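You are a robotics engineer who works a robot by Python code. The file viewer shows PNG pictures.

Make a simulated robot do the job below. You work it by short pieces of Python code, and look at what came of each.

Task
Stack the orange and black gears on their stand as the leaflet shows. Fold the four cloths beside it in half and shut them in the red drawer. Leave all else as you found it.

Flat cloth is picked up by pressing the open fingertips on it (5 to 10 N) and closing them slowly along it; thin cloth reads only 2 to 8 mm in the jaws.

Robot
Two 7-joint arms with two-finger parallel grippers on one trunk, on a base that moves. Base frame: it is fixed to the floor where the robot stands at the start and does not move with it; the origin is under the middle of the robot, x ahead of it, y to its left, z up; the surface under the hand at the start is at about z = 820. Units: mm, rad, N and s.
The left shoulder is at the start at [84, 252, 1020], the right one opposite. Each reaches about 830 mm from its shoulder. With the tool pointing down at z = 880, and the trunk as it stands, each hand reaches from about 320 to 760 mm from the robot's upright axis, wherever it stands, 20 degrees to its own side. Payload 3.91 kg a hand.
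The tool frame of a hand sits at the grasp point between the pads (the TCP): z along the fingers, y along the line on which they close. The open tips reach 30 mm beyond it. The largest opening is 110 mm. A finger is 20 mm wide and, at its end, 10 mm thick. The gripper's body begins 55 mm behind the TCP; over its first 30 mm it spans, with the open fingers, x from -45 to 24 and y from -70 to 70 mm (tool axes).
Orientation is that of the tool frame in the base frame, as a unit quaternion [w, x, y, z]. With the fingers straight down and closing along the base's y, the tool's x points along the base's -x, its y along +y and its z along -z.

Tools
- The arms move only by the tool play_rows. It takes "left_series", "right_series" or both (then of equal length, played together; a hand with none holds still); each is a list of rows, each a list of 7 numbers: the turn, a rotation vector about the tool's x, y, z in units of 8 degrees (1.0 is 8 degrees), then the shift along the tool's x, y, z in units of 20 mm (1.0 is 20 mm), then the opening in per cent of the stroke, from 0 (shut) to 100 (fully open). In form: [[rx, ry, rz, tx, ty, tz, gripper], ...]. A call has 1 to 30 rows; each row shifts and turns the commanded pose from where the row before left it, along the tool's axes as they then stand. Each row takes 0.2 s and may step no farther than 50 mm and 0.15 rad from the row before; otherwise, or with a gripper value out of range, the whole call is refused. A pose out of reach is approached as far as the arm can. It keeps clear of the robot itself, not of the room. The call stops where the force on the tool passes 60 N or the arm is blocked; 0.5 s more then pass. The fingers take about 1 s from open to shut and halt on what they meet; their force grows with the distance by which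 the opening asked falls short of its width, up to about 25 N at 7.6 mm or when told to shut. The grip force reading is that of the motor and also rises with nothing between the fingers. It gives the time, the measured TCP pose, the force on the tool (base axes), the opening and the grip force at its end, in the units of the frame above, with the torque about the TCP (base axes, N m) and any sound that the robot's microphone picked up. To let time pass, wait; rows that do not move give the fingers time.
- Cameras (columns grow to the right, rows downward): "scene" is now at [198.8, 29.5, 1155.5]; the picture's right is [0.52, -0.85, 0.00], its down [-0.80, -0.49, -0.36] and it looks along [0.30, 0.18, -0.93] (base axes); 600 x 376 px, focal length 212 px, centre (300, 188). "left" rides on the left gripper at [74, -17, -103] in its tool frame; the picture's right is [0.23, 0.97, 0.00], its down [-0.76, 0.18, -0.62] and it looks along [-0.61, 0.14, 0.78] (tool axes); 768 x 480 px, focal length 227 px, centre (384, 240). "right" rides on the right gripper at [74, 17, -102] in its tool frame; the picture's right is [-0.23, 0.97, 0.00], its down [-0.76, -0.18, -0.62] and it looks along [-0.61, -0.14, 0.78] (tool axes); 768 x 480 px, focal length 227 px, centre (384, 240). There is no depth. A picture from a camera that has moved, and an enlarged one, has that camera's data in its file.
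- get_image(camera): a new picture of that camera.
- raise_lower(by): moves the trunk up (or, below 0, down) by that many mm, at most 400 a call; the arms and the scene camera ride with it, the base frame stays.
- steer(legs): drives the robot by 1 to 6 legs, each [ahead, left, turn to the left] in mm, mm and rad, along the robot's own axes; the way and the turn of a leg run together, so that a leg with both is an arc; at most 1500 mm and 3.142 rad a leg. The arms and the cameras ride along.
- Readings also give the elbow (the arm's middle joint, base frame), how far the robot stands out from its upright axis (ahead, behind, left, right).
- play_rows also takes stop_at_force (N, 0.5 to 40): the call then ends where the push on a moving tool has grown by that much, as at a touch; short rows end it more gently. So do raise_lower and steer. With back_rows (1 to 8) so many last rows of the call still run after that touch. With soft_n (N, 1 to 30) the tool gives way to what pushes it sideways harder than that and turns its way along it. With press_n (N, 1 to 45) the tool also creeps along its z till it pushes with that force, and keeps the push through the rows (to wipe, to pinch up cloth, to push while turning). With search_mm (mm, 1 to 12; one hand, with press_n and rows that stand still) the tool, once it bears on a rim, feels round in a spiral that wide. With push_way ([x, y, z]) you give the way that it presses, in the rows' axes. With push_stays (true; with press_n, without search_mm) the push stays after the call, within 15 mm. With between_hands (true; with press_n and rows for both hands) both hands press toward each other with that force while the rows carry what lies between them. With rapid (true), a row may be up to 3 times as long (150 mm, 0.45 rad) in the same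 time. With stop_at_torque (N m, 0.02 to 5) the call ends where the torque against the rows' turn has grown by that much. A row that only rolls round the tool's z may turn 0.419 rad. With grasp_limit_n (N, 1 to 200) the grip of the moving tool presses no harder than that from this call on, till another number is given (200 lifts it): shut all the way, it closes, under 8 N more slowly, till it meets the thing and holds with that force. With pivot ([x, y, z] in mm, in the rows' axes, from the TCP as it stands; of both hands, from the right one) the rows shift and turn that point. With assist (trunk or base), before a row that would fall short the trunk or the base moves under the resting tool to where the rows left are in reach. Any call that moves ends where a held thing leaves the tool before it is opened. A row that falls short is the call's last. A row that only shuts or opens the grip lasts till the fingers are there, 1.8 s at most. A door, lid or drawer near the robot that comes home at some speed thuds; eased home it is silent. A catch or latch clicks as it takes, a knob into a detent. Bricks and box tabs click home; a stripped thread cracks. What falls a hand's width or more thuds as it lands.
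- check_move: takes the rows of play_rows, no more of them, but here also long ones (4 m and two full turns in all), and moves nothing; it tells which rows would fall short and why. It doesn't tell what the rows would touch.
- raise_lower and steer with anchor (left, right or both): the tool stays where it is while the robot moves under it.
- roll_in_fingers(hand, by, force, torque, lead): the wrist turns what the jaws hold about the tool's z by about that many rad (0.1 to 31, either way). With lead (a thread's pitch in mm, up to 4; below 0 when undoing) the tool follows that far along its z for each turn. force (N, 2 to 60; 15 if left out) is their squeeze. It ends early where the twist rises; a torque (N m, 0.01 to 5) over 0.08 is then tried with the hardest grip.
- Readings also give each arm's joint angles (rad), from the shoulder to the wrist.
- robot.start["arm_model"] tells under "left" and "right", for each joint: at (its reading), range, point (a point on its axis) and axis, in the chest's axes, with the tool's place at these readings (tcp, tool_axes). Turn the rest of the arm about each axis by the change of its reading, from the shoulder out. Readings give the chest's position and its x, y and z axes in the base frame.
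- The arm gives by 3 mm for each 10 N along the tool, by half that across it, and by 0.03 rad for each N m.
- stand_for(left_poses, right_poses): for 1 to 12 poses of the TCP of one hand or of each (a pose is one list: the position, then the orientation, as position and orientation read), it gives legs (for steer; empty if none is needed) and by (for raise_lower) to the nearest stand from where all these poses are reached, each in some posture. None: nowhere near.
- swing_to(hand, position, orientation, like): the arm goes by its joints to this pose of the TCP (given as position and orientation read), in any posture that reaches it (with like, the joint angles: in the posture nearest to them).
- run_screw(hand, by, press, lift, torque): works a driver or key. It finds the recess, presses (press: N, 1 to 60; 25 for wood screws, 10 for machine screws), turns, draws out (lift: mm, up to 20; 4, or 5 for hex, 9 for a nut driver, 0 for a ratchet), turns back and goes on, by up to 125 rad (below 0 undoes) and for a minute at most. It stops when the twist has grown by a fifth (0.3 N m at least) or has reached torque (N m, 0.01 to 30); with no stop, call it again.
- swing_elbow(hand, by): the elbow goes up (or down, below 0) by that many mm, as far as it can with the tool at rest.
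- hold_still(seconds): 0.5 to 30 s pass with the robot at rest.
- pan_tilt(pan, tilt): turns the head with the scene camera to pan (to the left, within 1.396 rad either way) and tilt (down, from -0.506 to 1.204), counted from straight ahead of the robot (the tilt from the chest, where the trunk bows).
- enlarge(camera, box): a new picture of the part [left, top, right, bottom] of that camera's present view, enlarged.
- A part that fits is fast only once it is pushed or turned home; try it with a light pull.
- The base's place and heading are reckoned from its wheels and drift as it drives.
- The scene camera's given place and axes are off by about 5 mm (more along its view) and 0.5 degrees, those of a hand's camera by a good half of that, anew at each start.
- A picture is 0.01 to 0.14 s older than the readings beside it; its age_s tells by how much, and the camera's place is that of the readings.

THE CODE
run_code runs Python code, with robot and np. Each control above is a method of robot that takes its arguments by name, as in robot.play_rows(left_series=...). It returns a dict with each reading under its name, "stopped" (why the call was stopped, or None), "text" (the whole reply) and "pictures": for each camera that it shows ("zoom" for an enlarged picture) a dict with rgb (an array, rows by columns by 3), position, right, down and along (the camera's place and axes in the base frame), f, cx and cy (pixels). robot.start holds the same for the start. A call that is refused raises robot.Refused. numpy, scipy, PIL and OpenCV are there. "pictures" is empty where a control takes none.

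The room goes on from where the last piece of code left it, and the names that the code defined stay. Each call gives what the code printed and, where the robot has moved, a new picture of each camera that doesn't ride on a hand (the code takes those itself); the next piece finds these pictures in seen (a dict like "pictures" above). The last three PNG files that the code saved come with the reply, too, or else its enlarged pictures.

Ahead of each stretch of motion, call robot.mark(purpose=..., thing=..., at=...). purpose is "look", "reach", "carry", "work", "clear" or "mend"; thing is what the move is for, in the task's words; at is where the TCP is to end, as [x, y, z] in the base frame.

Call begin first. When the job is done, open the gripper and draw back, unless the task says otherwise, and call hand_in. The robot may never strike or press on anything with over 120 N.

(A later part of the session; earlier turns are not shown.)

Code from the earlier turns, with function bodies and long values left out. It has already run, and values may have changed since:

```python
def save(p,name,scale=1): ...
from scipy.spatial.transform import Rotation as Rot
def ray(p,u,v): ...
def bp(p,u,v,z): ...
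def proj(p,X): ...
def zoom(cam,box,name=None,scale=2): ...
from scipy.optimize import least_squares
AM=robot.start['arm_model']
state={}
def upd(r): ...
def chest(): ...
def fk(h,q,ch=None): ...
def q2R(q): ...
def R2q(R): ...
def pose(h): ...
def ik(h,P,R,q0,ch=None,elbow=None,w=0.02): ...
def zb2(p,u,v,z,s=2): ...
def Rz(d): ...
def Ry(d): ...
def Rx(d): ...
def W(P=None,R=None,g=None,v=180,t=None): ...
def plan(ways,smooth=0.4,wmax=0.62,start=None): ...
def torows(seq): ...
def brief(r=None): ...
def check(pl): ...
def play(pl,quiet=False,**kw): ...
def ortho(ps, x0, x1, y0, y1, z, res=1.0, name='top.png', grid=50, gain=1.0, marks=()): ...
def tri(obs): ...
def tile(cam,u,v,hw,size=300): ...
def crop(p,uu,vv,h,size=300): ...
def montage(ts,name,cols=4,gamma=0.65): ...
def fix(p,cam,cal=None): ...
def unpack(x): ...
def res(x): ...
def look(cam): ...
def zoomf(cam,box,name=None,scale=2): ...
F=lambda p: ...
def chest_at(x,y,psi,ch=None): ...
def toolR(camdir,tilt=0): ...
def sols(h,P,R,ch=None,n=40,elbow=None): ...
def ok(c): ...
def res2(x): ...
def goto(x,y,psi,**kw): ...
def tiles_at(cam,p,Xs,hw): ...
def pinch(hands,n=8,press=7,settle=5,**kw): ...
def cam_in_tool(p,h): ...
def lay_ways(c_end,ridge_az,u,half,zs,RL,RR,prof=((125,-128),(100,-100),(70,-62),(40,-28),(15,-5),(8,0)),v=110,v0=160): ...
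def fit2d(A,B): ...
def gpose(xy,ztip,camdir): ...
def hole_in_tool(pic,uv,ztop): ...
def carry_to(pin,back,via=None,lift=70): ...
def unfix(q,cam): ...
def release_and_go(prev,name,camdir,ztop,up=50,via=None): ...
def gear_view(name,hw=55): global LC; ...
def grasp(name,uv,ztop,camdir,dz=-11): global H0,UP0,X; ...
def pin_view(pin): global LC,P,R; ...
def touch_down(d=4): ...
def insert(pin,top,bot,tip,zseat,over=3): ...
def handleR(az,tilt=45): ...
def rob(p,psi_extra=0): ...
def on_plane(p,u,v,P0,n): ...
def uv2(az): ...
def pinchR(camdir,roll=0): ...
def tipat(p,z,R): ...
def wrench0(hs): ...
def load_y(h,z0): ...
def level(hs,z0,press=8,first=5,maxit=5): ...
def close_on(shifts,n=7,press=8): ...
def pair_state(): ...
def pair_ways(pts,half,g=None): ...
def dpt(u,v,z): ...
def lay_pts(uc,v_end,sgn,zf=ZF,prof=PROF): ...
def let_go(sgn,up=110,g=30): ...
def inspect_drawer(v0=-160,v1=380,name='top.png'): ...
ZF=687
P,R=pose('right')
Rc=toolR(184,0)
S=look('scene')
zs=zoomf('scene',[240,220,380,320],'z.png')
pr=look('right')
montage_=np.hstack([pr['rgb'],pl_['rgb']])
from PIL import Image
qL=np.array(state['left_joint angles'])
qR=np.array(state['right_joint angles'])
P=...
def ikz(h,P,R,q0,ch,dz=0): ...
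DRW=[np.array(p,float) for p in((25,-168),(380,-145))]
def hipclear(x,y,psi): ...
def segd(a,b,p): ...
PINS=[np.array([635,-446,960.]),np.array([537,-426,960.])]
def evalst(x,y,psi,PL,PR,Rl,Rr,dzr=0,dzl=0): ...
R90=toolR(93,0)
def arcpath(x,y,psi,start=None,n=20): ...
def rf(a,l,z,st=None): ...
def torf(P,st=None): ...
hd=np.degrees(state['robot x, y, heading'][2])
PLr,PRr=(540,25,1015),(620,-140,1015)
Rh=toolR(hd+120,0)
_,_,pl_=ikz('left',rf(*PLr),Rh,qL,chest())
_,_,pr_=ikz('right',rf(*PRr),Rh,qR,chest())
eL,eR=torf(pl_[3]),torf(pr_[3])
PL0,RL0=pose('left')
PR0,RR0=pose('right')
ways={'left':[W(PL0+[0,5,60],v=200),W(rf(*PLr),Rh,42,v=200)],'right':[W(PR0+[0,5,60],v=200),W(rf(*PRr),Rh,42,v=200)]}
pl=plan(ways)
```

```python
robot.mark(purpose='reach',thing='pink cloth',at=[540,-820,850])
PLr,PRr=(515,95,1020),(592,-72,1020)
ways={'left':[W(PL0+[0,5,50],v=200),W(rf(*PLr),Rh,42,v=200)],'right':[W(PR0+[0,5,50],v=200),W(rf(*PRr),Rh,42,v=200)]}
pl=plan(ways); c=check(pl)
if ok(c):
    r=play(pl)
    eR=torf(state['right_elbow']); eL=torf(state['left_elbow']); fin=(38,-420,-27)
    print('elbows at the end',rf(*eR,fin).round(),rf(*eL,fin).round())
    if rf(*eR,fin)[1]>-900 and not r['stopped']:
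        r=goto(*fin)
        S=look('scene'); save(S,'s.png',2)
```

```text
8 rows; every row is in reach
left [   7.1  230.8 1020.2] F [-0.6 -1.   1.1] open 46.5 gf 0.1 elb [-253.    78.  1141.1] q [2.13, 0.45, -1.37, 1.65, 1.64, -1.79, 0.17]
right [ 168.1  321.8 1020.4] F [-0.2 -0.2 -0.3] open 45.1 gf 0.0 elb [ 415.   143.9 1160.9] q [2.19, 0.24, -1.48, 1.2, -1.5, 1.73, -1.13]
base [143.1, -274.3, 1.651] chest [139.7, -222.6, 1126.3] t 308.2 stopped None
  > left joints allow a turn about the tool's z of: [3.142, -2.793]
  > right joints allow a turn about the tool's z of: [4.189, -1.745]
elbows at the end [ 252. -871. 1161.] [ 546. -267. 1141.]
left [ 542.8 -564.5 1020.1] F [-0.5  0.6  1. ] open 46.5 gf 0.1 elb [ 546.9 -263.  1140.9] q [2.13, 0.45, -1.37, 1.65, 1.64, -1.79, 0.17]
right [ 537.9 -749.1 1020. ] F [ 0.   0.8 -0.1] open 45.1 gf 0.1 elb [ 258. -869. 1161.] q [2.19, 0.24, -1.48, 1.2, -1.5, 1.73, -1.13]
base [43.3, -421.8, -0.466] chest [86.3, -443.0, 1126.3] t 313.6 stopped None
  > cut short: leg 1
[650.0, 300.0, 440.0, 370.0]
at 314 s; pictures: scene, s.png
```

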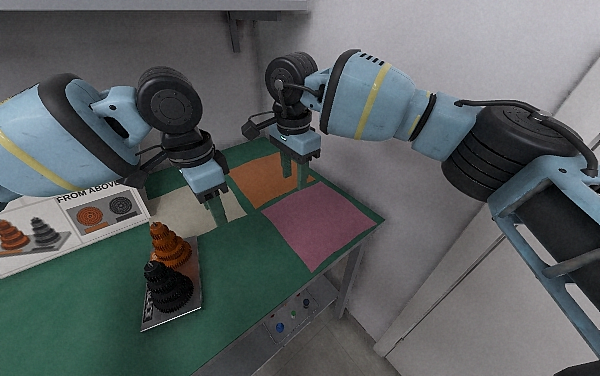

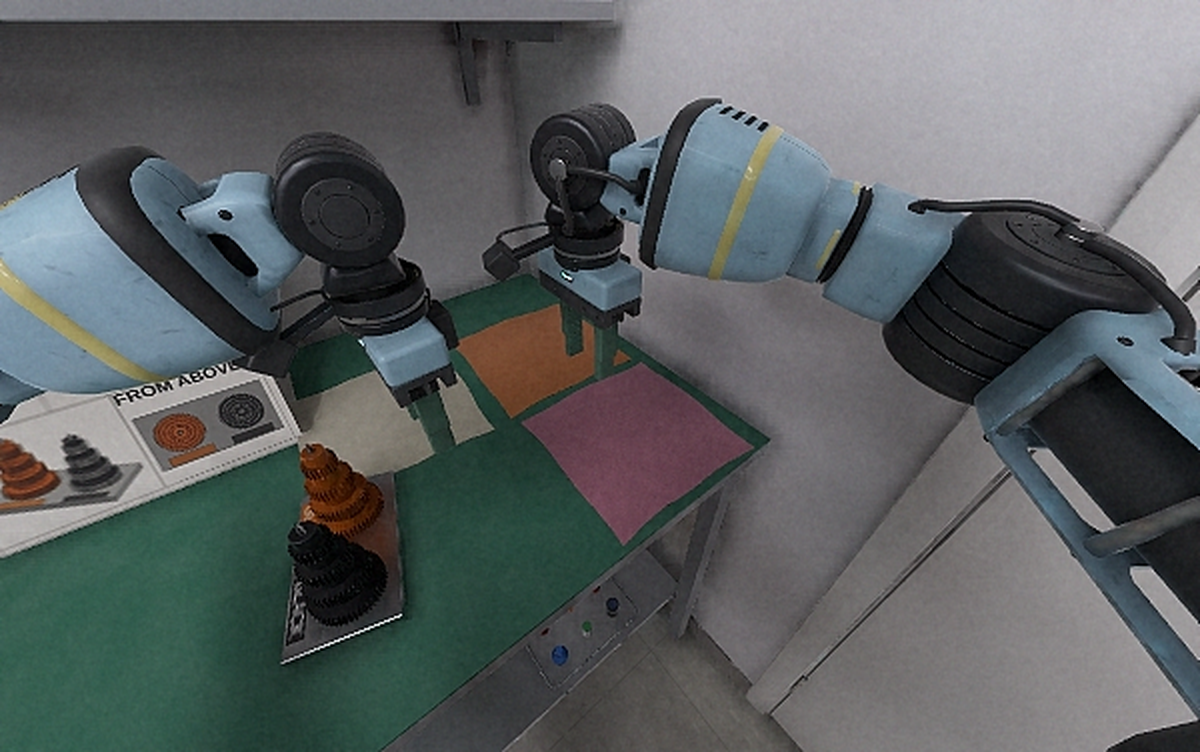

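```python
print(r['text'])
S=look('scene'); zs=zoomf('scene',[250,150,400,285],'z.png')
ortho([S,zs],370,720,-1000,-650,820.5,res=0.4,gain=1.3,name='top.png')
pr=look('right'); pl_=look('left')
ortho([pl_,pr],370,720,-1000,-650,820.5,res=0.4,gain=1.0,name='top2.png')
```

```text
clock: 313.6
left_position: [542.8, -564.5, 1020.1]
left_orientation: [0.002, 0.687, 0.727, -0.001]
left_force: [-0.5, 0.6, 1.0]
left_torque: [-0.05, -0.1, 0.01]
left_opening: 46.5
left_grasp_force: 0.1
left_joint angles: [2.126, 0.445, -1.37, 1.649, 1.641, -1.787, 0.171]
left_elbow: [546.9, -263.0, 1140.9]
right_position: [537.9, -749.1, 1020.0]
right_orientation: [-0.002, 0.685, 0.728, 0.001]
right_force: [0.0, 0.8, -0.1]
right_torque: [-0.11, 0.01, -0.01]
right_opening: 45.1
right_grasp_force: 0.1
right_joint angles: [2.192, 0.241, -1.48, 1.197, -1.497, 1.726, -1.133]
right_elbow: [258.0, -869.0, 1161.0]
trunk travel left (down, up): [-381.0, 133.0]
robot x, y, heading: [43.3, -421.8, -0.466]
stands out: [650.0, 300.0, 440.0, 370.0]
chest position: [86.3, -443.0, 1126.3]
chest axes: [[0.7844, -0.3965, -0.477], [0.451, 0.8925, -0.0002], [0.4258, -0.215, 0.8789]]
head pan, tilt: [-0.148, 0.702]
cut short: leg 1
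at 314 s; pictures: z.png, top.png, top2.png
```

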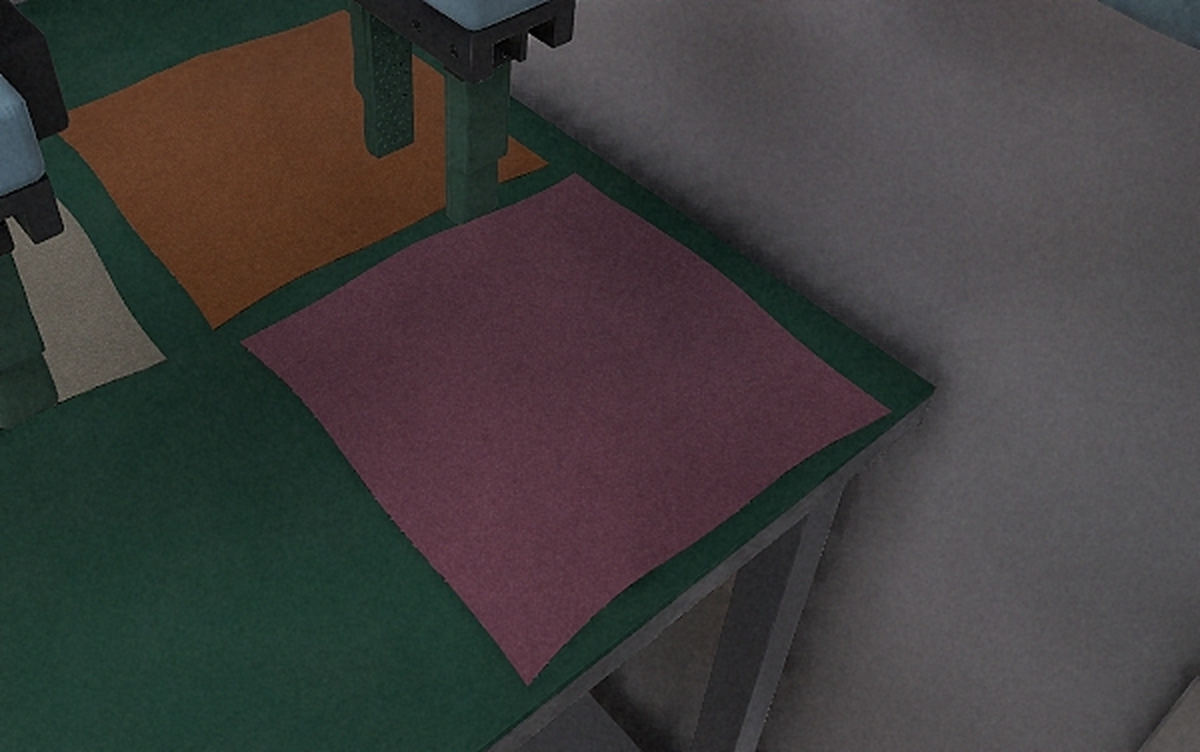

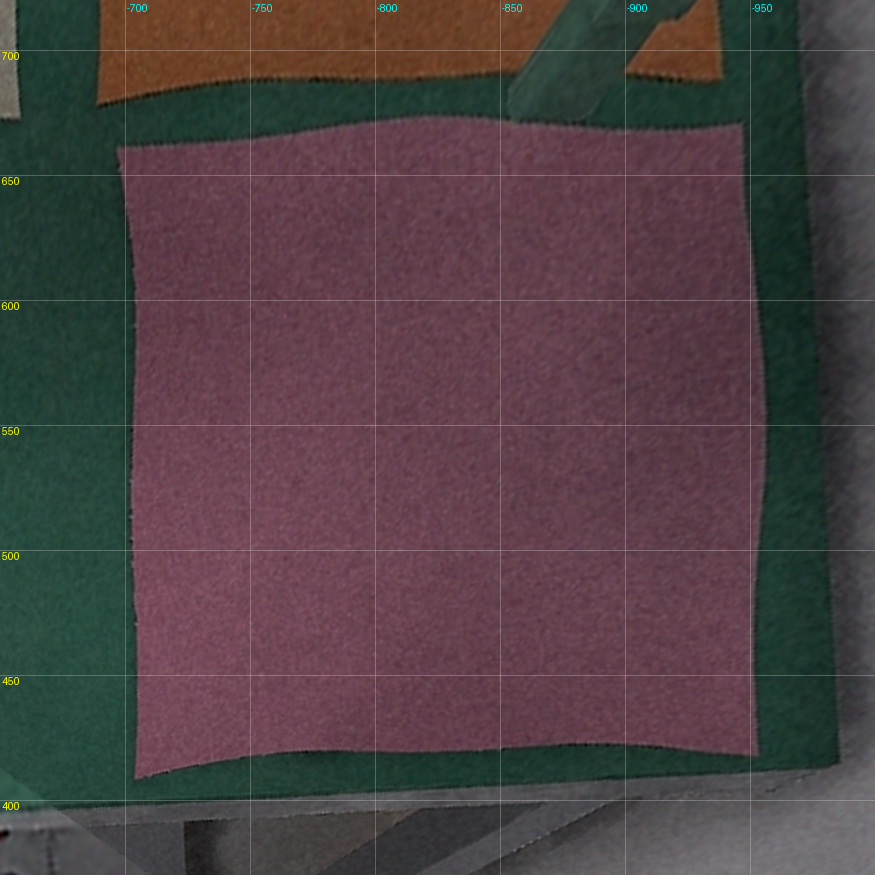

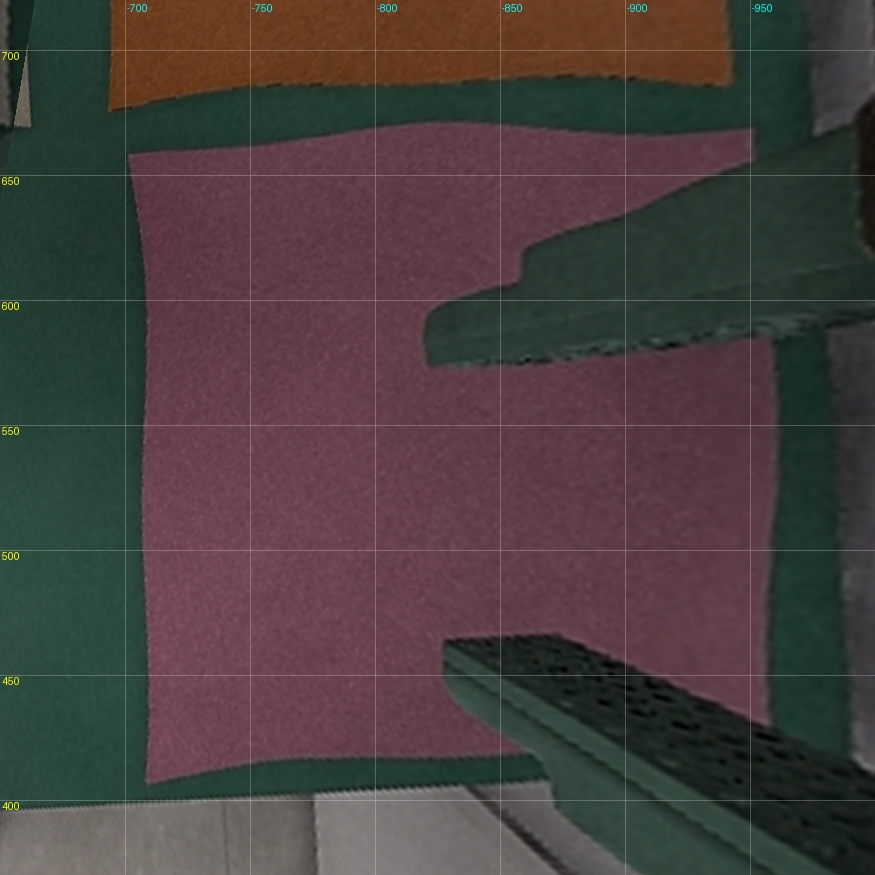

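```python
zw=zoomf('scene',[320,250,520,376],'z.png')
for uv in((345,310),(374,349),(382,356),(400,370)):
    print(uv,bp(S,*uv,0).round())
ortho([S,zw],-50,550,-1200,-700,0,res=0.7,gain=1.3,name='top.png')
```

```text
(345, 310) [  455. -1014.     0.]
(374, 349) [  241. -1004.     0.]
(382, 356) [  200. -1014.     0.]
(400, 370) [  117. -1040.     0.]
at 314 s; pictures: z.png, top.png
```

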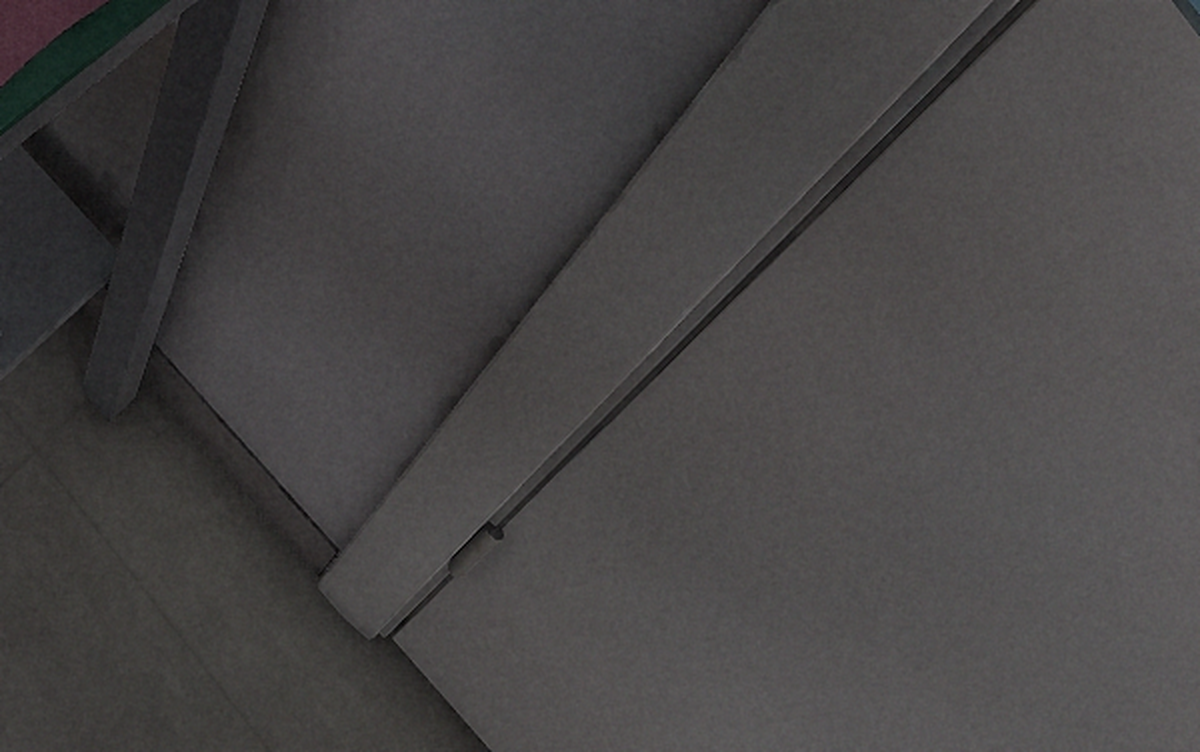

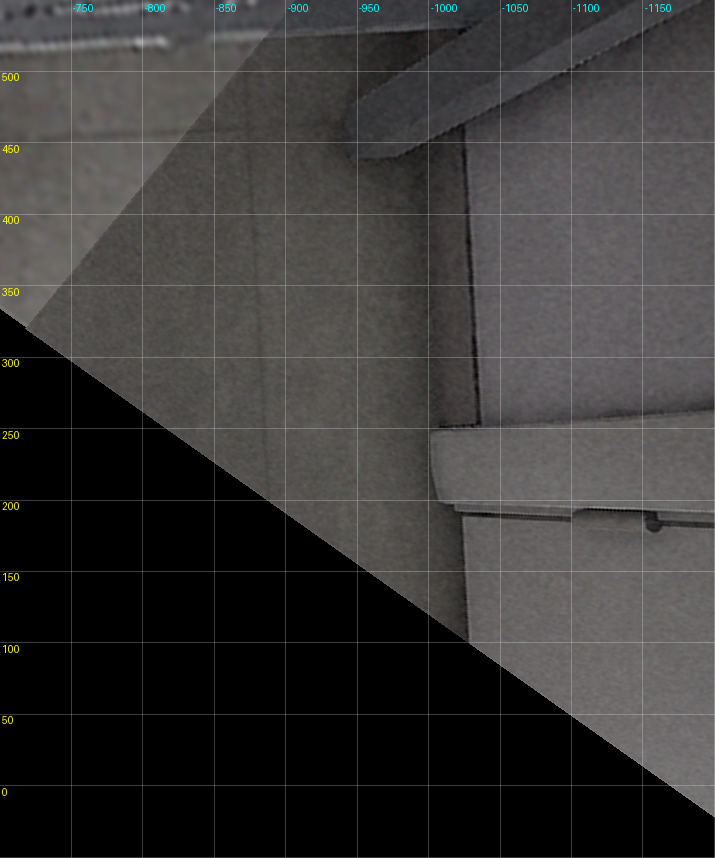

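```python
pL=np.array([541,-738.]); pR=np.array([548,-920.])
az=np.degrees(np.arctan2(*(pL-pR)[::-1])); Rp=toolR(az,0); print(az)
bx,by,bh=state['robot x, y, heading']
qL=np.array(state['left_joint angles']); qR=np.array(state['right_joint angles'])
evalst(bx,by,np.degrees(bh),(*pL,850),(*pR,850),Rp,Rp)
evalst(bx,by,np.degrees(bh),(543,-660,950),(545,-843,950),Rp,Rp)
robot.mark(purpose='reach',thing='pink cloth',at=[548,-920,850])
ways={'left':[W((541,-715,930),Rp,42,v=190),W((*pL,872),Rp,42,v=120)],'right':[W((548,-897,930),Rp,42,v=190),W((*pR,872),Rp,42,v=120)]}
pl=plan(ways); c=check(pl)
if ok(c):
    r=play(pl)
    pr=look('right'); pl_=look('left')
    ortho([pl_],390,700,-990,-670,820.5,res=0.5,name='top.png',marks=[pL,pR])
    ortho([pr],390,700,-990,-670,820.5,res=0.5,name='top2.png',marks=[pL,pR])
```

```text
92.2025981617658
43.3,-421.8,-26.699833253096365: hip 44
   left err 0.0 d 611 elb [ 469. -440. 1078.] pin 136 q [ 2.  -0.1 -1.6  0.8  1.5 -1.4 -0.1]
   right err 0.0 d 615 elb [ 243. -888. 1078.] pin 489 q [ 1.9  0.3 -1.6  0.8 -1.6  1.4 -1.6]
43.3,-421.8,-26.699833253096365: hip 44
   left err 0.0 d 544 elb [ 525. -352. 1128.] pin 171 q [ 2.1  0.2 -1.6  1.3  1.6 -1.6  0.1]
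   right err 0.0 d 582 elb [ 241. -894. 1128.] pin 445 q [ 2.1  0.3 -1.6  1.1 -1.6  1.6 -1.3]
10 rows; every row is in reach
left [ 540.1 -738.5  872.1] F [-0.8  0.4  0.9] open 46.5 gf 0.0 elb [ 471.1 -438.1 1075.9] q [1.94, -0.13, -1.51, 0.84, 1.43, -1.54, -0.1]
right [ 548.  -921.1  872.4] F [-0.2  0.3  0.1] open 45.1 gf 0.0 elb [ 242.  -890.9 1086.1] q [1.97, 0.32, -1.55, 0.79, -1.62, 1.5, -1.61]
base [43.2, -421.9, -0.466] chest [86.1, -443.2, 1126.3] t 316.0 stopped None
  > left joints allow a turn about the tool's z of: [2.793, -3.142]
  > right joints allow a turn about the tool's z of: [4.538, -1.396]
at 316 s; pictures: scene, top.png, top2.png
```

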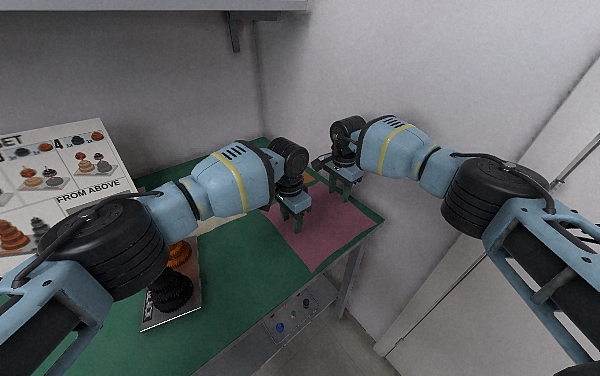

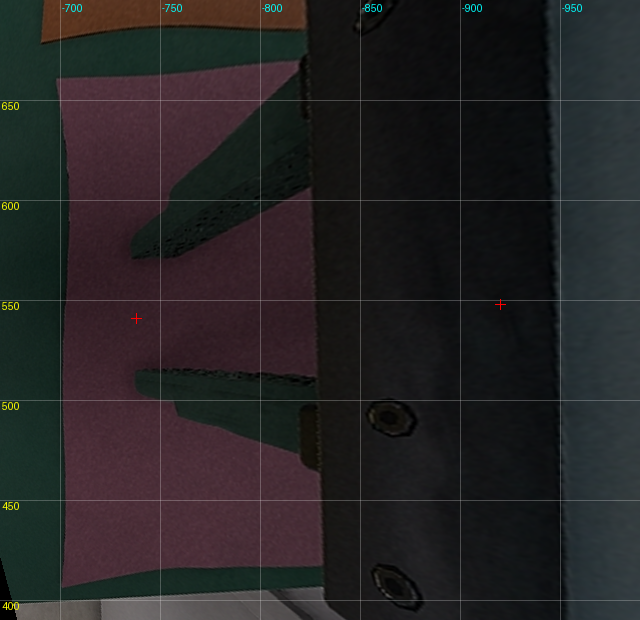

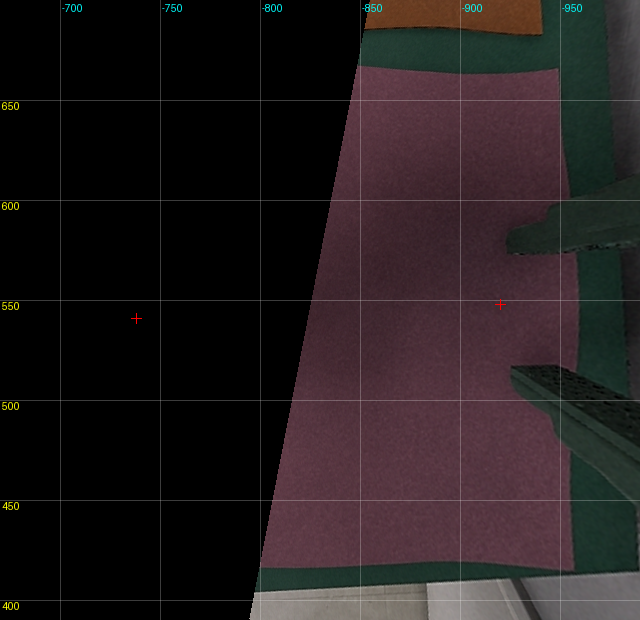

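```python
pL=np.array([539.5,-737.]); pR=np.array([544.5,-922.])
az=np.degrees(np.arctan2(*(pL-pR)[::-1])); Rp=toolR(az,0)
z0=wrench0(['left','right'])
r=play(plan({'left':[W((*pL,857),Rp,42,v=60)],'right':[W((*pR,855),Rp,42,v=60)]},smooth=0.2),quiet=True)
ok_,tot=level(['left','right'],z0,press=8,first=4)
print(ok_,tot); brief()
```

```text
0 left load at 0.04 Fz 6.3 z 852.2 roll so far 0.0
0 right load at -0.89 Fz 9.7 z 846.2 roll so far 0.0
1 left load at 0.1 Fz 8.3 z 852.2 roll so far 0.0
1 right load at 0.37 Fz 6.5 z 846.1 roll so far 0.018
True {'left': 0.0, 'right': 0.018}
left [ 540.  -736.8  852.2] F [0.1 0.8 9.2] open 46.5 gf 0.3 elb [ 470.  -436.9 1065.1] q [1.9, -0.13, -1.53, 0.84, 1.4, -1.51, -0.1]
right [ 544.2 -921.   846.1] F [-0.6  0.1  6.6] open 45.1 gf 0.0 elb [ 242.8 -887.9 1073.2] q [1.93, 0.31, -1.57, 0.77, -1.64, 1.47, -1.61]
base [43.1, -421.9, -0.466] chest [85.4, -442.5, 1126.3] t 319.3 stopped None
at 319 s; pictures: scene
```

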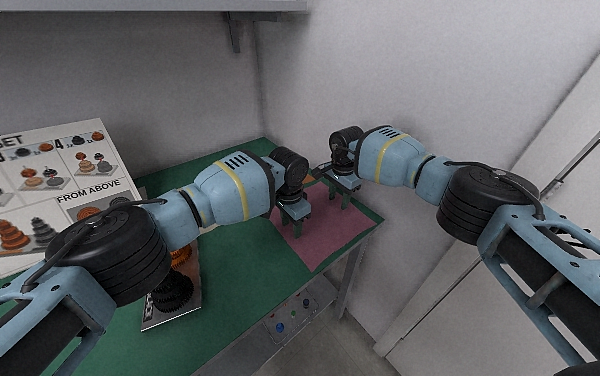

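```python
robot.mark(purpose='work',thing='pink cloth',at=[544,-921,846])
r=close_on({'left':0,'right':0},n=7,press=8)
pr=look('right'); pl_=look('left')
Image.fromarray(np.hstack([pl_['rgb'],pr['rgb']])).save('m.png')
zs=zoomf('scene',[250,150,400,285],'z.png')
```

```text
left [ 540.  -737.1  852.3] F [ 0.2 -0.1  8.2] open 8.7 gf 9.0 elb [ 468.9 -437.3 1064.8] q [1.9, -0.13, -1.52, 0.84, 1.4, -1.51, -0.1]
right [ 543.9 -920.5  846.1] F [0.7 1.4 8.2] open 8.4 gf 9.0 elb [ 241.9 -889.1 1072.9] q [1.93, 0.32, -1.56, 0.78, -1.64, 1.47, -1.61]
base [43.2, -421.9, -0.466] chest [85.4, -442.4, 1126.3] t 327.3 stopped None
  > left_mean force: [0.1, -0.04, 7.97]
  > right_mean force: [0.49, 1.27, 8.04]
  > left joints allow a turn about the tool's z of: [2.793, -3.142]
  > right joints allow a turn about the tool's z of: [4.538, -1.396]
at 327 s; pictures: scene, m.png, z.png
```

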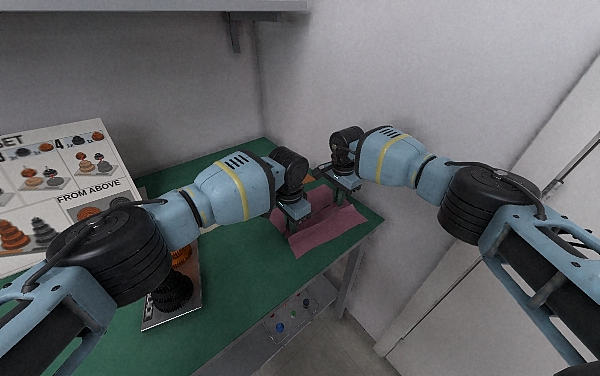

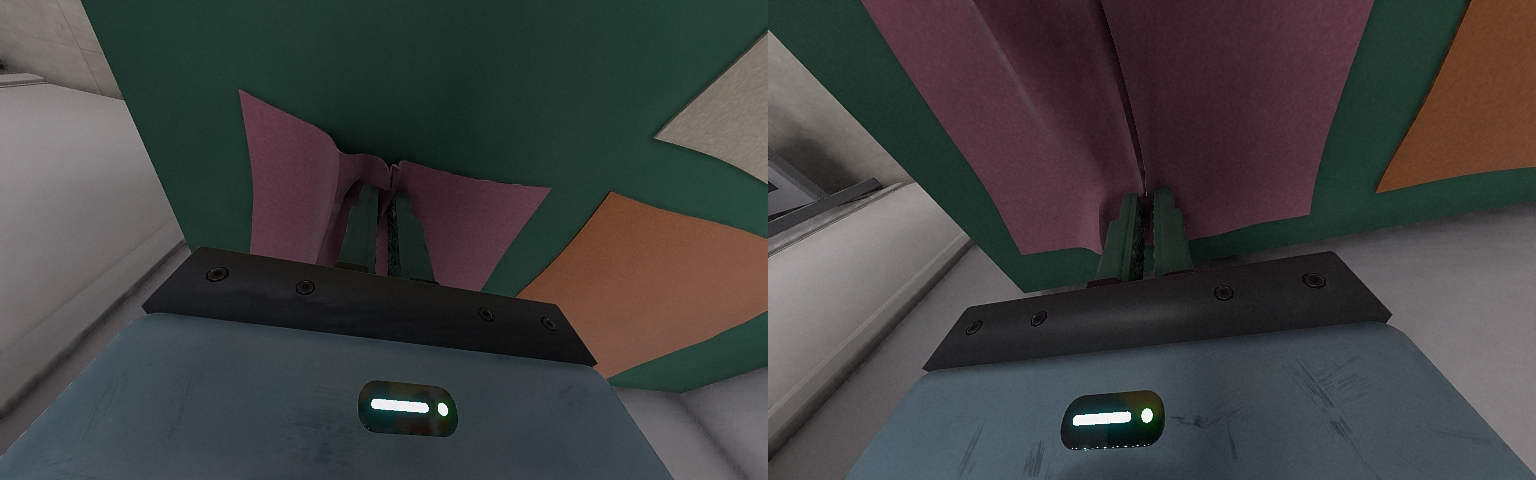

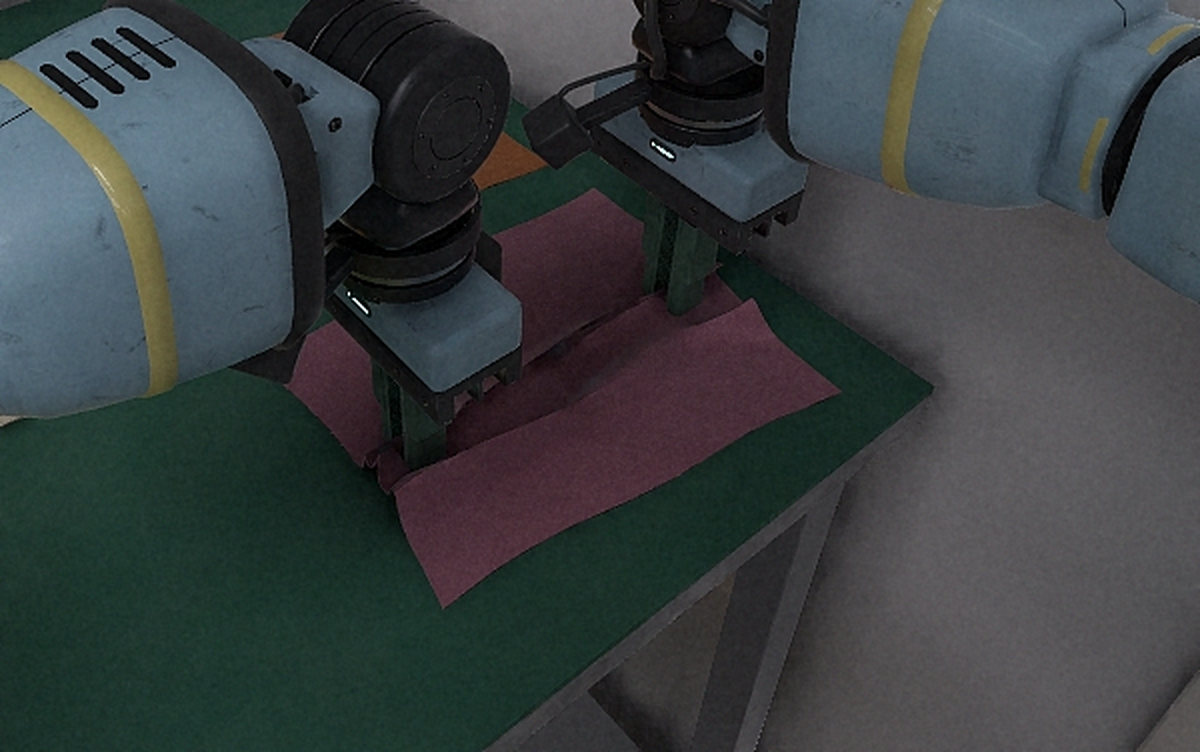

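```python
c0,az0,half=pair_state(); print(c0,az0,half)
hd=np.degrees(state['robot x, y, heading'][2])
cc=rf(555,5,1112)
robot.mark(purpose='carry',thing='pink cloth',at=[float(x) for x in cc-half*uv2(hd+95)])
c0[2]=849
ways=pair_ways([(c0+[0,0,20],az0,45),(c0+[0,0,140],az0,130),(cc,hd+95,170)],half,g=0)
pl=plan(ways); c=check(pl)
for s in np.linspace(0,len(pl['right'])-1,6).astype(int):
    q,e,pts=ikz('right',pl['right'][s][0],pl['right'][s][1],state['right_joint angles'],chest()); print(pl['right'][s][0].round(),pts[3].round(),round(e,1))
if ok(c):
    r=play(pl)
    S=look('scene'); save(S,'s.png',2)
    pr=look('right'); pl_=look('left')
    Image.fromarray(np.hstack([pl_['rgb'],pr['rgb']])).save('m.png')
```

```text
[ 542.  -828.8  849.2] 91.21821083609711 91.72073102630614
16 rows; every row is in reach
[ 544. -920.  846.] [ 241. -889. 1076.] 0.0
[ 544. -920.  864.] [ 239. -893. 1085.] 0.0
[ 544. -920.  927.] [ 236. -898. 1117.] 0.0
[ 541. -906.  998.] [ 234. -898. 1153.] 0.0
[ 524. -830. 1055.] [ 230. -896. 1181.] 0.0
[ 507. -752. 1112.] [ 239. -874. 1209.] 0.0
left [ 575.2 -582.7 1108.8] F [-1.   0.7  0.9] open 2.2 gf 24.7 elb [ 529.2 -288.9 1215.1] q [2.37, 0.35, -1.48, 1.34, 1.81, -1.83, -0.44]
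right [ 509.8 -751.9 1107.5] F [ 0.3  0.2 -0.5] open 2.2 gf 25.3 elb [ 236.1 -872.1 1226.1] q [2.4, 0.28, -1.55, 1.22, -1.3, 1.79, -0.69]
base [43.2, -421.9, -0.466] chest [86.3, -443.4, 1126.5] t 331.0 stopped None
  > left joints allow a turn about the tool's z of: [2.443, -3.491]
  > right joints allow a turn about the tool's z of: [4.014, -2.269]
at 331 s; pictures: scene, s.png, m.png
```

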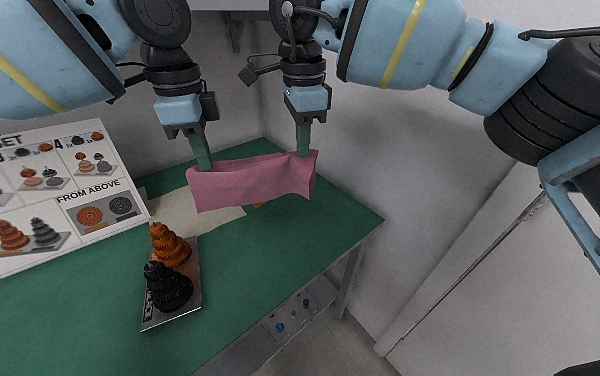

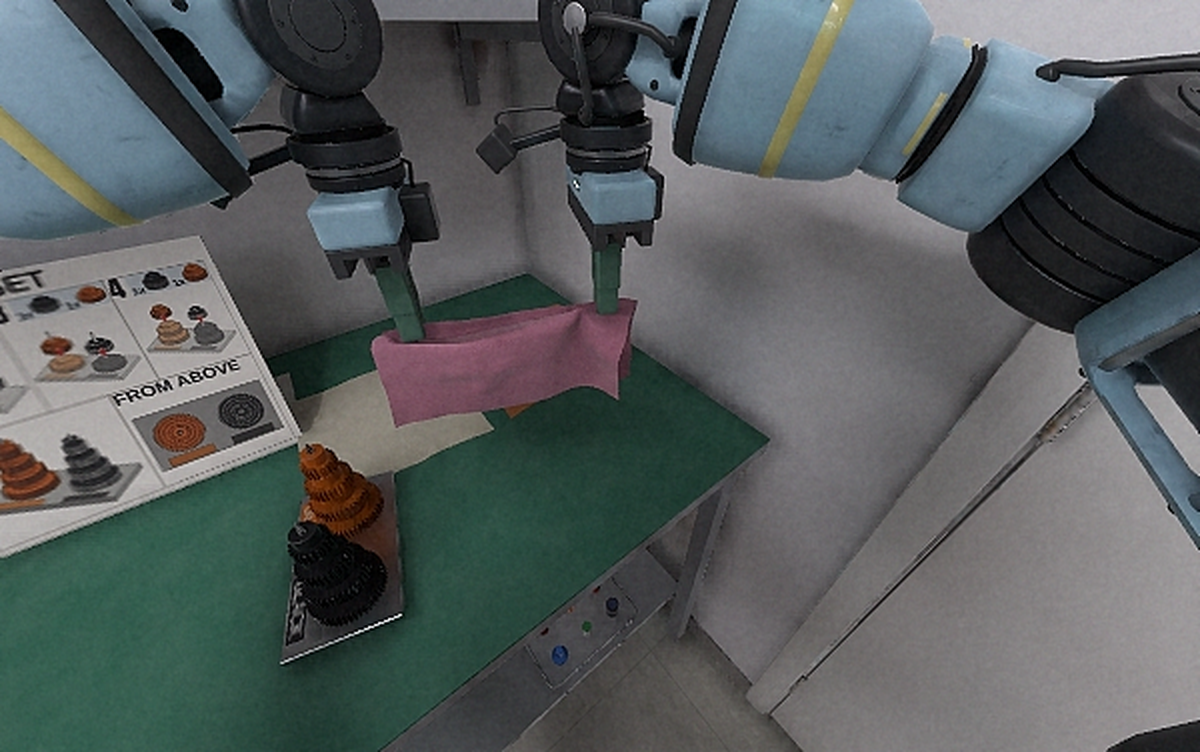

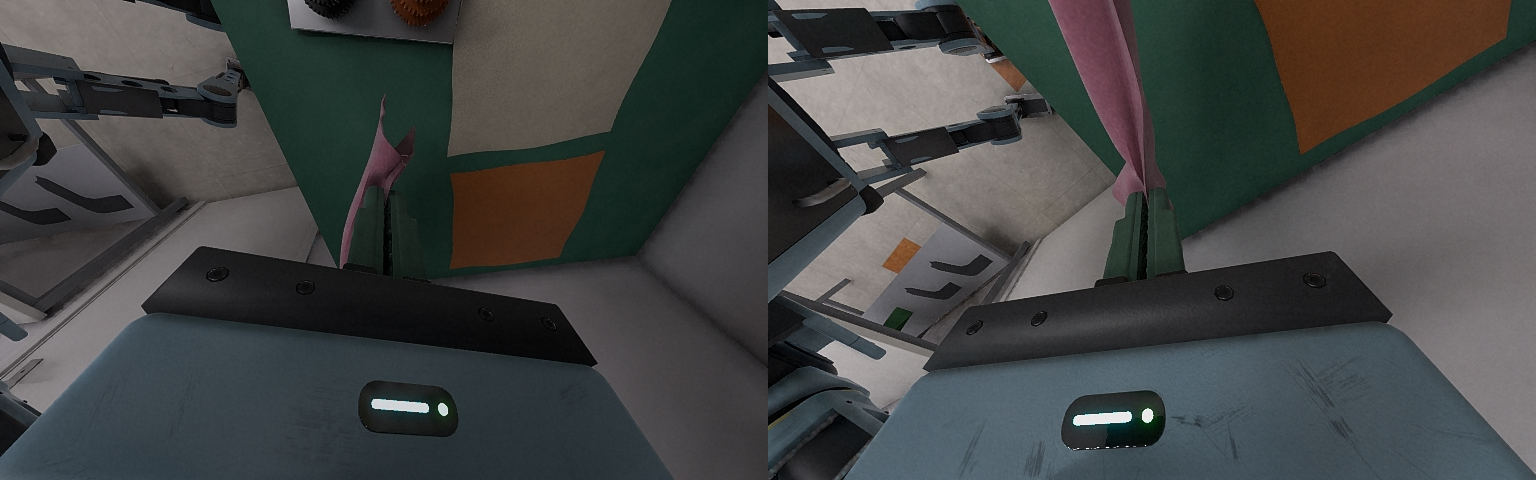

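```python
zs=zoomf('scene',[175,125,335,225],'z.png')
zl=zoomf('left',[320,80,480,200],'zl.png')
zr=zoomf('right',[280,100,440,220],'zr.png')
print(zs['rgb'].shape,zl['rgb'].shape)
```

```text
(376, 600, 3) (480, 768, 3)
at 331 s; pictures: z.png, zl.png, zr.png
```

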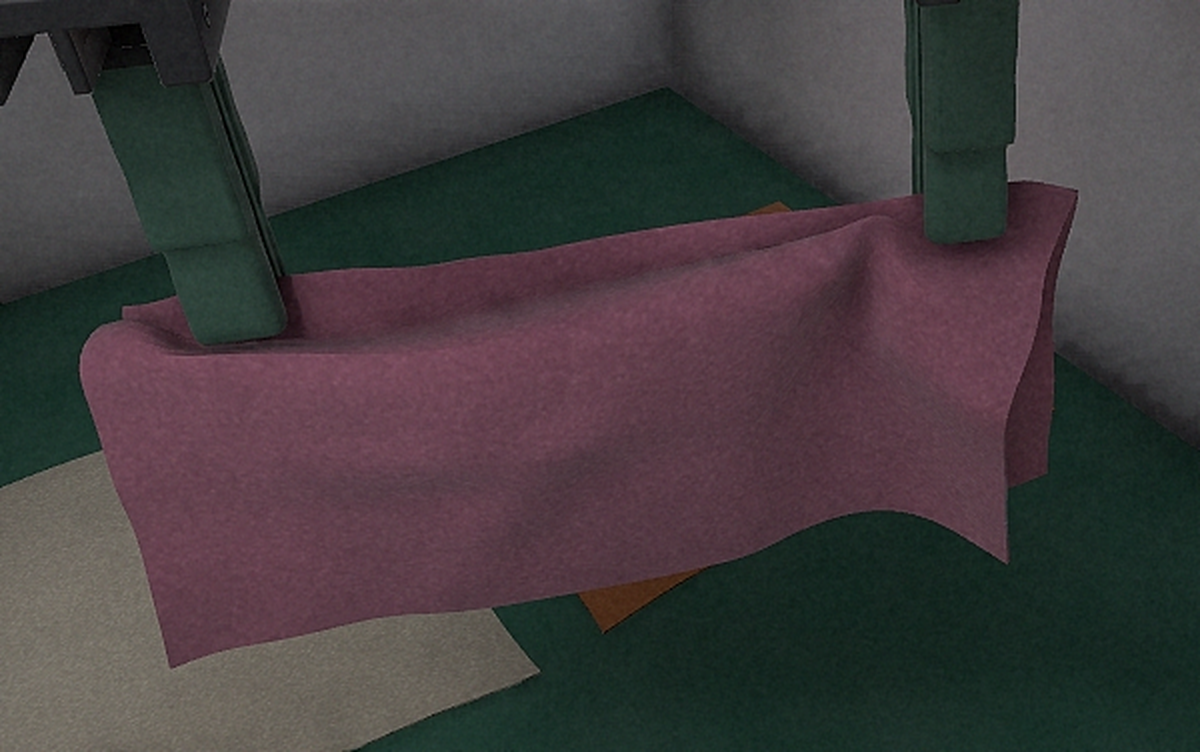

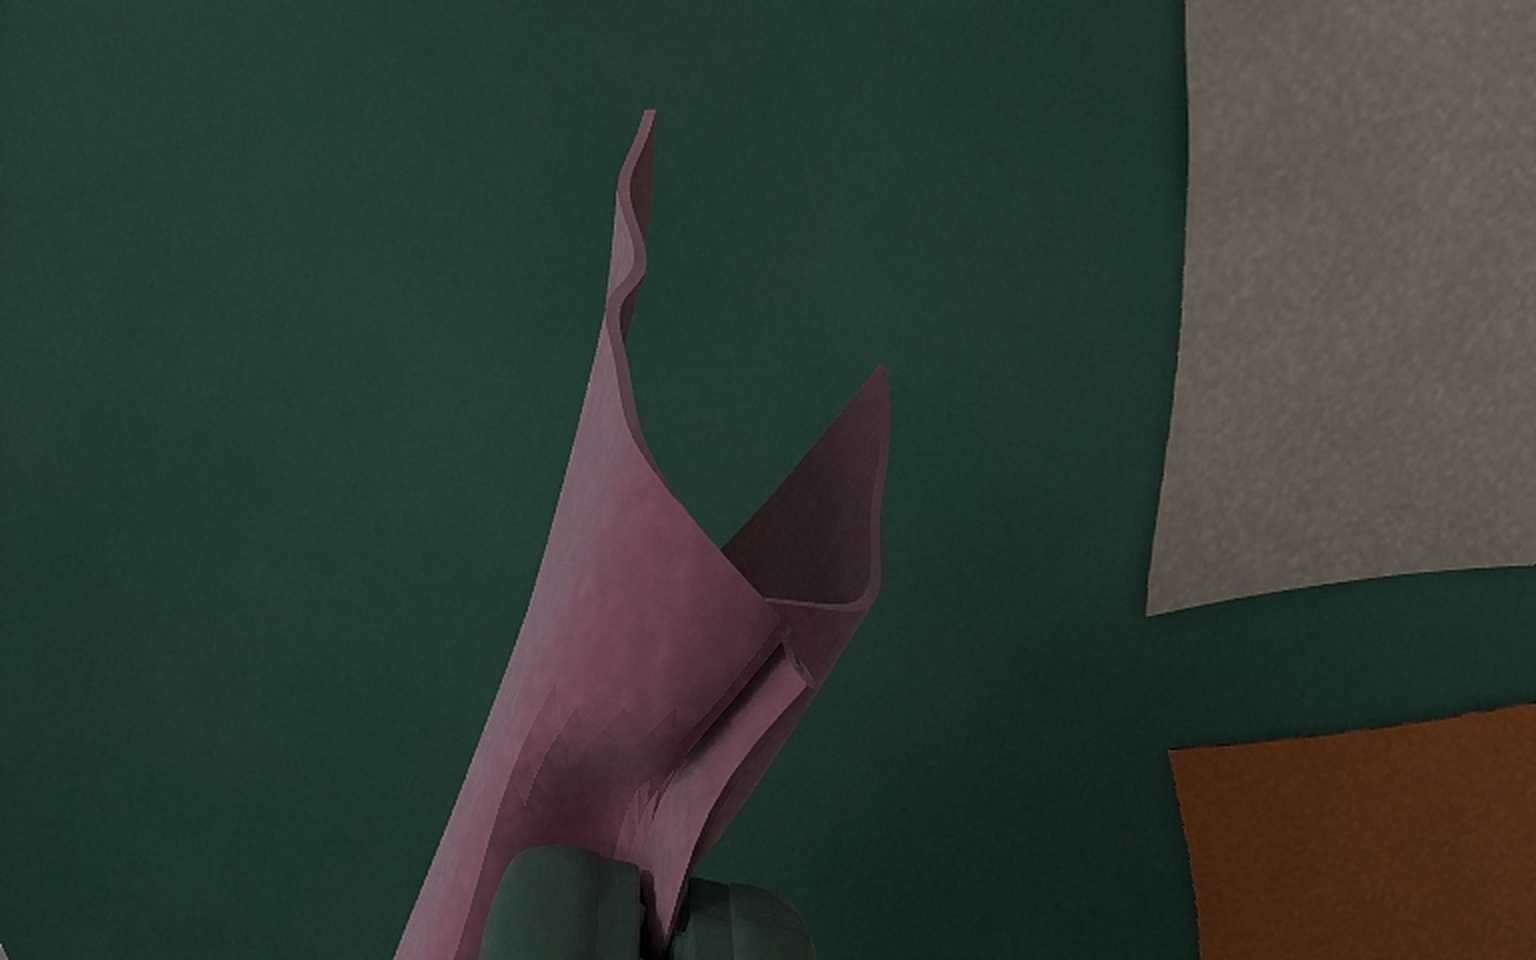

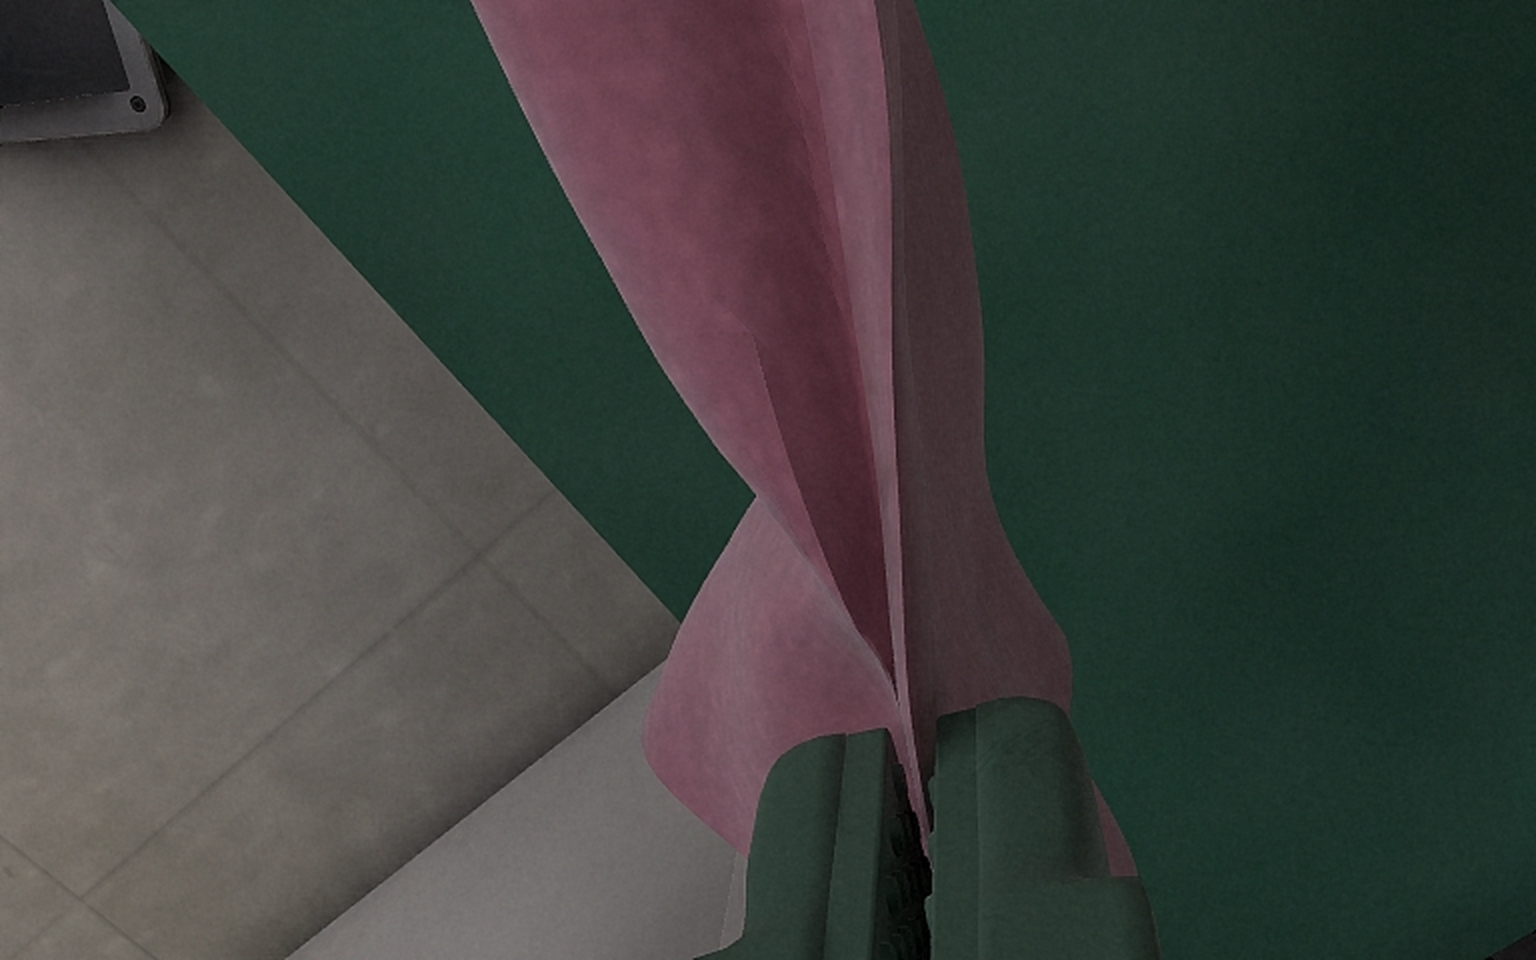

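```python
X,e=tri([(zs,172/2,667/2),(zl,650/2,110/2)]); print(X.round(),e,torf(X).round())
# far layer's right corner and near right corner, assuming they lie in the end plane
def onplane(p,u,v,P0,n):
    o,d=ray(p,u,v); return o+d*((P0-o)@n)/(d@n)
c1,az1,half=pair_state(); n=uv2(az1); PR_=pose('right')[0]
for uv in((1008,563),(1047,474),(1077,190)):
    for off in(-25,-35): print(uv,off,torf(onplane(zs,uv[0]/2,uv[1]/2,PR_+n*off,n)).round())
print('hands',torf(pose('left')[0]).round(),torf(PR_).round())
eR=torf(state['right_elbow']); eL=torf(state['left_elbow']); PLr=torf(pose('left')[0]); PRr=torf(PR_)
for s in arcpath(152,-372,93.6,n=12):
    print(np.round(s),'hip',round(hipclear(*s)),'R',rf(*PRr,s).round(),'eR',rf(*eR,s).round(),'L',rf(*PLr,s).round(),'rearR',rf(-300,-175,0,s).round())
```

```text
[ 585. -533.  977.] [1.9, 1.9] [534. 144. 977.]
(1008, 563) -25 [ 601. -107.  919.]
(1008, 563) -35 [ 634. -114.  888.]
(1047, 474) -25 [ 566. -110.  989.]
(1047, 474) -35 [ 595. -117.  963.]
(1077, 190) -25 [ 555. -111. 1093.]
(1077, 190) -35 [ 584. -119. 1076.]
hands [ 548.   95. 1109.] [ 565.  -85. 1107.]
[  43. -422.  -27.] hip 44 R [ 510. -752. 1107.] eR [ 236. -872. 1226.] L [ 575. -583. 1109.] rearR [-303. -443.    0.]
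[  54. -428.  -17.] hip 66 R [ 571. -672. 1107.] eR [ 322. -838. 1226.] L [ 605. -494. 1109.] rearR [-284. -510.    0.]
[  65. -432.   -7.] hip 83 R [ 616. -582. 1107.] eR [ 400. -789. 1226.] L [ 620. -401. 1109.] rearR [-253. -571.    0.]
[  77. -434.    3.] hip 94 R [ 646. -486. 1107.] eR [ 469. -727. 1226.] L [ 618. -307. 1109.] rearR [-212. -627.    0.]
[  89. -435.   13.] hip 93 R [ 658. -386. 1107.] eR [ 526. -655. 1226.] L [ 599. -215. 1109.] rearR [-162. -674.    0.]
[ 101. -433.   23.] hip 94 R [ 653. -286. 1107.] eR [ 570. -573. 1226.] L [ 565. -127. 1109.] rearR [-105. -712.    0.]
[ 112. -428.   33.] hip 99 R [ 631. -188. 1107.] eR [ 599. -485. 1226.] L [ 516.  -47. 1109.] rearR [ -42. -740.    0.]
[ 123. -422.   43.] hip 107 R [ 591.  -95. 1107.] eR [ 611. -394. 1226.] L [ 454.   23. 1109.] rearR [  25. -756.    0.]
[ 132. -415.   54.] hip 120 R [ 536.  -11. 1108.] eR [ 608. -301. 1226.] L [ 381.   82. 1109.] rearR [  94. -760.    0.]
[ 140. -406.   64.] hip 136 R [ 468.   62. 1107.] eR [ 589. -211. 1226.] L [ 298.  127. 1109.] rearR [ 163. -752.    0.]
[ 146. -395.   74.] hip 154 R [ 387.  123. 1107.] eR [ 554. -125. 1226.] L [ 209.  157. 1109.] rearR [ 229. -732.    0.]
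[ 150. -384.   84.] hip 171 R [ 298.  168. 1107.] eR [ 505.  -47. 1226.] L [ 116.  171. 1109.] rearR [ 290. -702.    0.]
[ 152. -372.   94.] hip 182 R [ 202.  197. 1107.] eR [ 443.   22. 1226.] L [  22.  168. 1109.] rearR [ 345. -660.    0.]
at 331 s; pictures: none, as the robot has not moved
```

```python
robot.mark(purpose='carry',thing='pink cloth',at=[280,90,726])
c1,az1,half=pair_state()
pl=plan(pair_ways([(c1+[0,0,24]-8*uv2(hd),az1,100)],half,g=0),smooth=0.2); c=check(pl)
if ok(c):
    r=play(pl,quiet=True)
    r=goto(146,-372,93.6)
    S=look('scene'); save(S,'s.png',2)
    inspect_drawer()
```

```text
3 rows; every row is in reach
left [ -34.2  152.9 1131.9] F [ 0.4 -1.1  1.3] open 2.2 gf 25.0 elb [-246.  -54. 1238.] q [2.45, 0.35, -1.53, 1.33, 1.89, -1.82, -0.43]
right [ 142.1  197.9 1133.1] F [-0.5 -0.3 -0.5] open 2.2 gf 24.6 elb [ 396.9   46.9 1237. ] q [2.44, 0.28, -1.53, 1.22, -1.27, 1.82, -0.68]
base [139.7, -367.2, 1.72] chest [133.3, -319.3, 1126.7] t 338.4 stopped None
  > cut short: leg 1
[620.0, 300.0, 410.0, 380.0]
at 340 s; pictures: scene, s.png, z1.png, top.png
```

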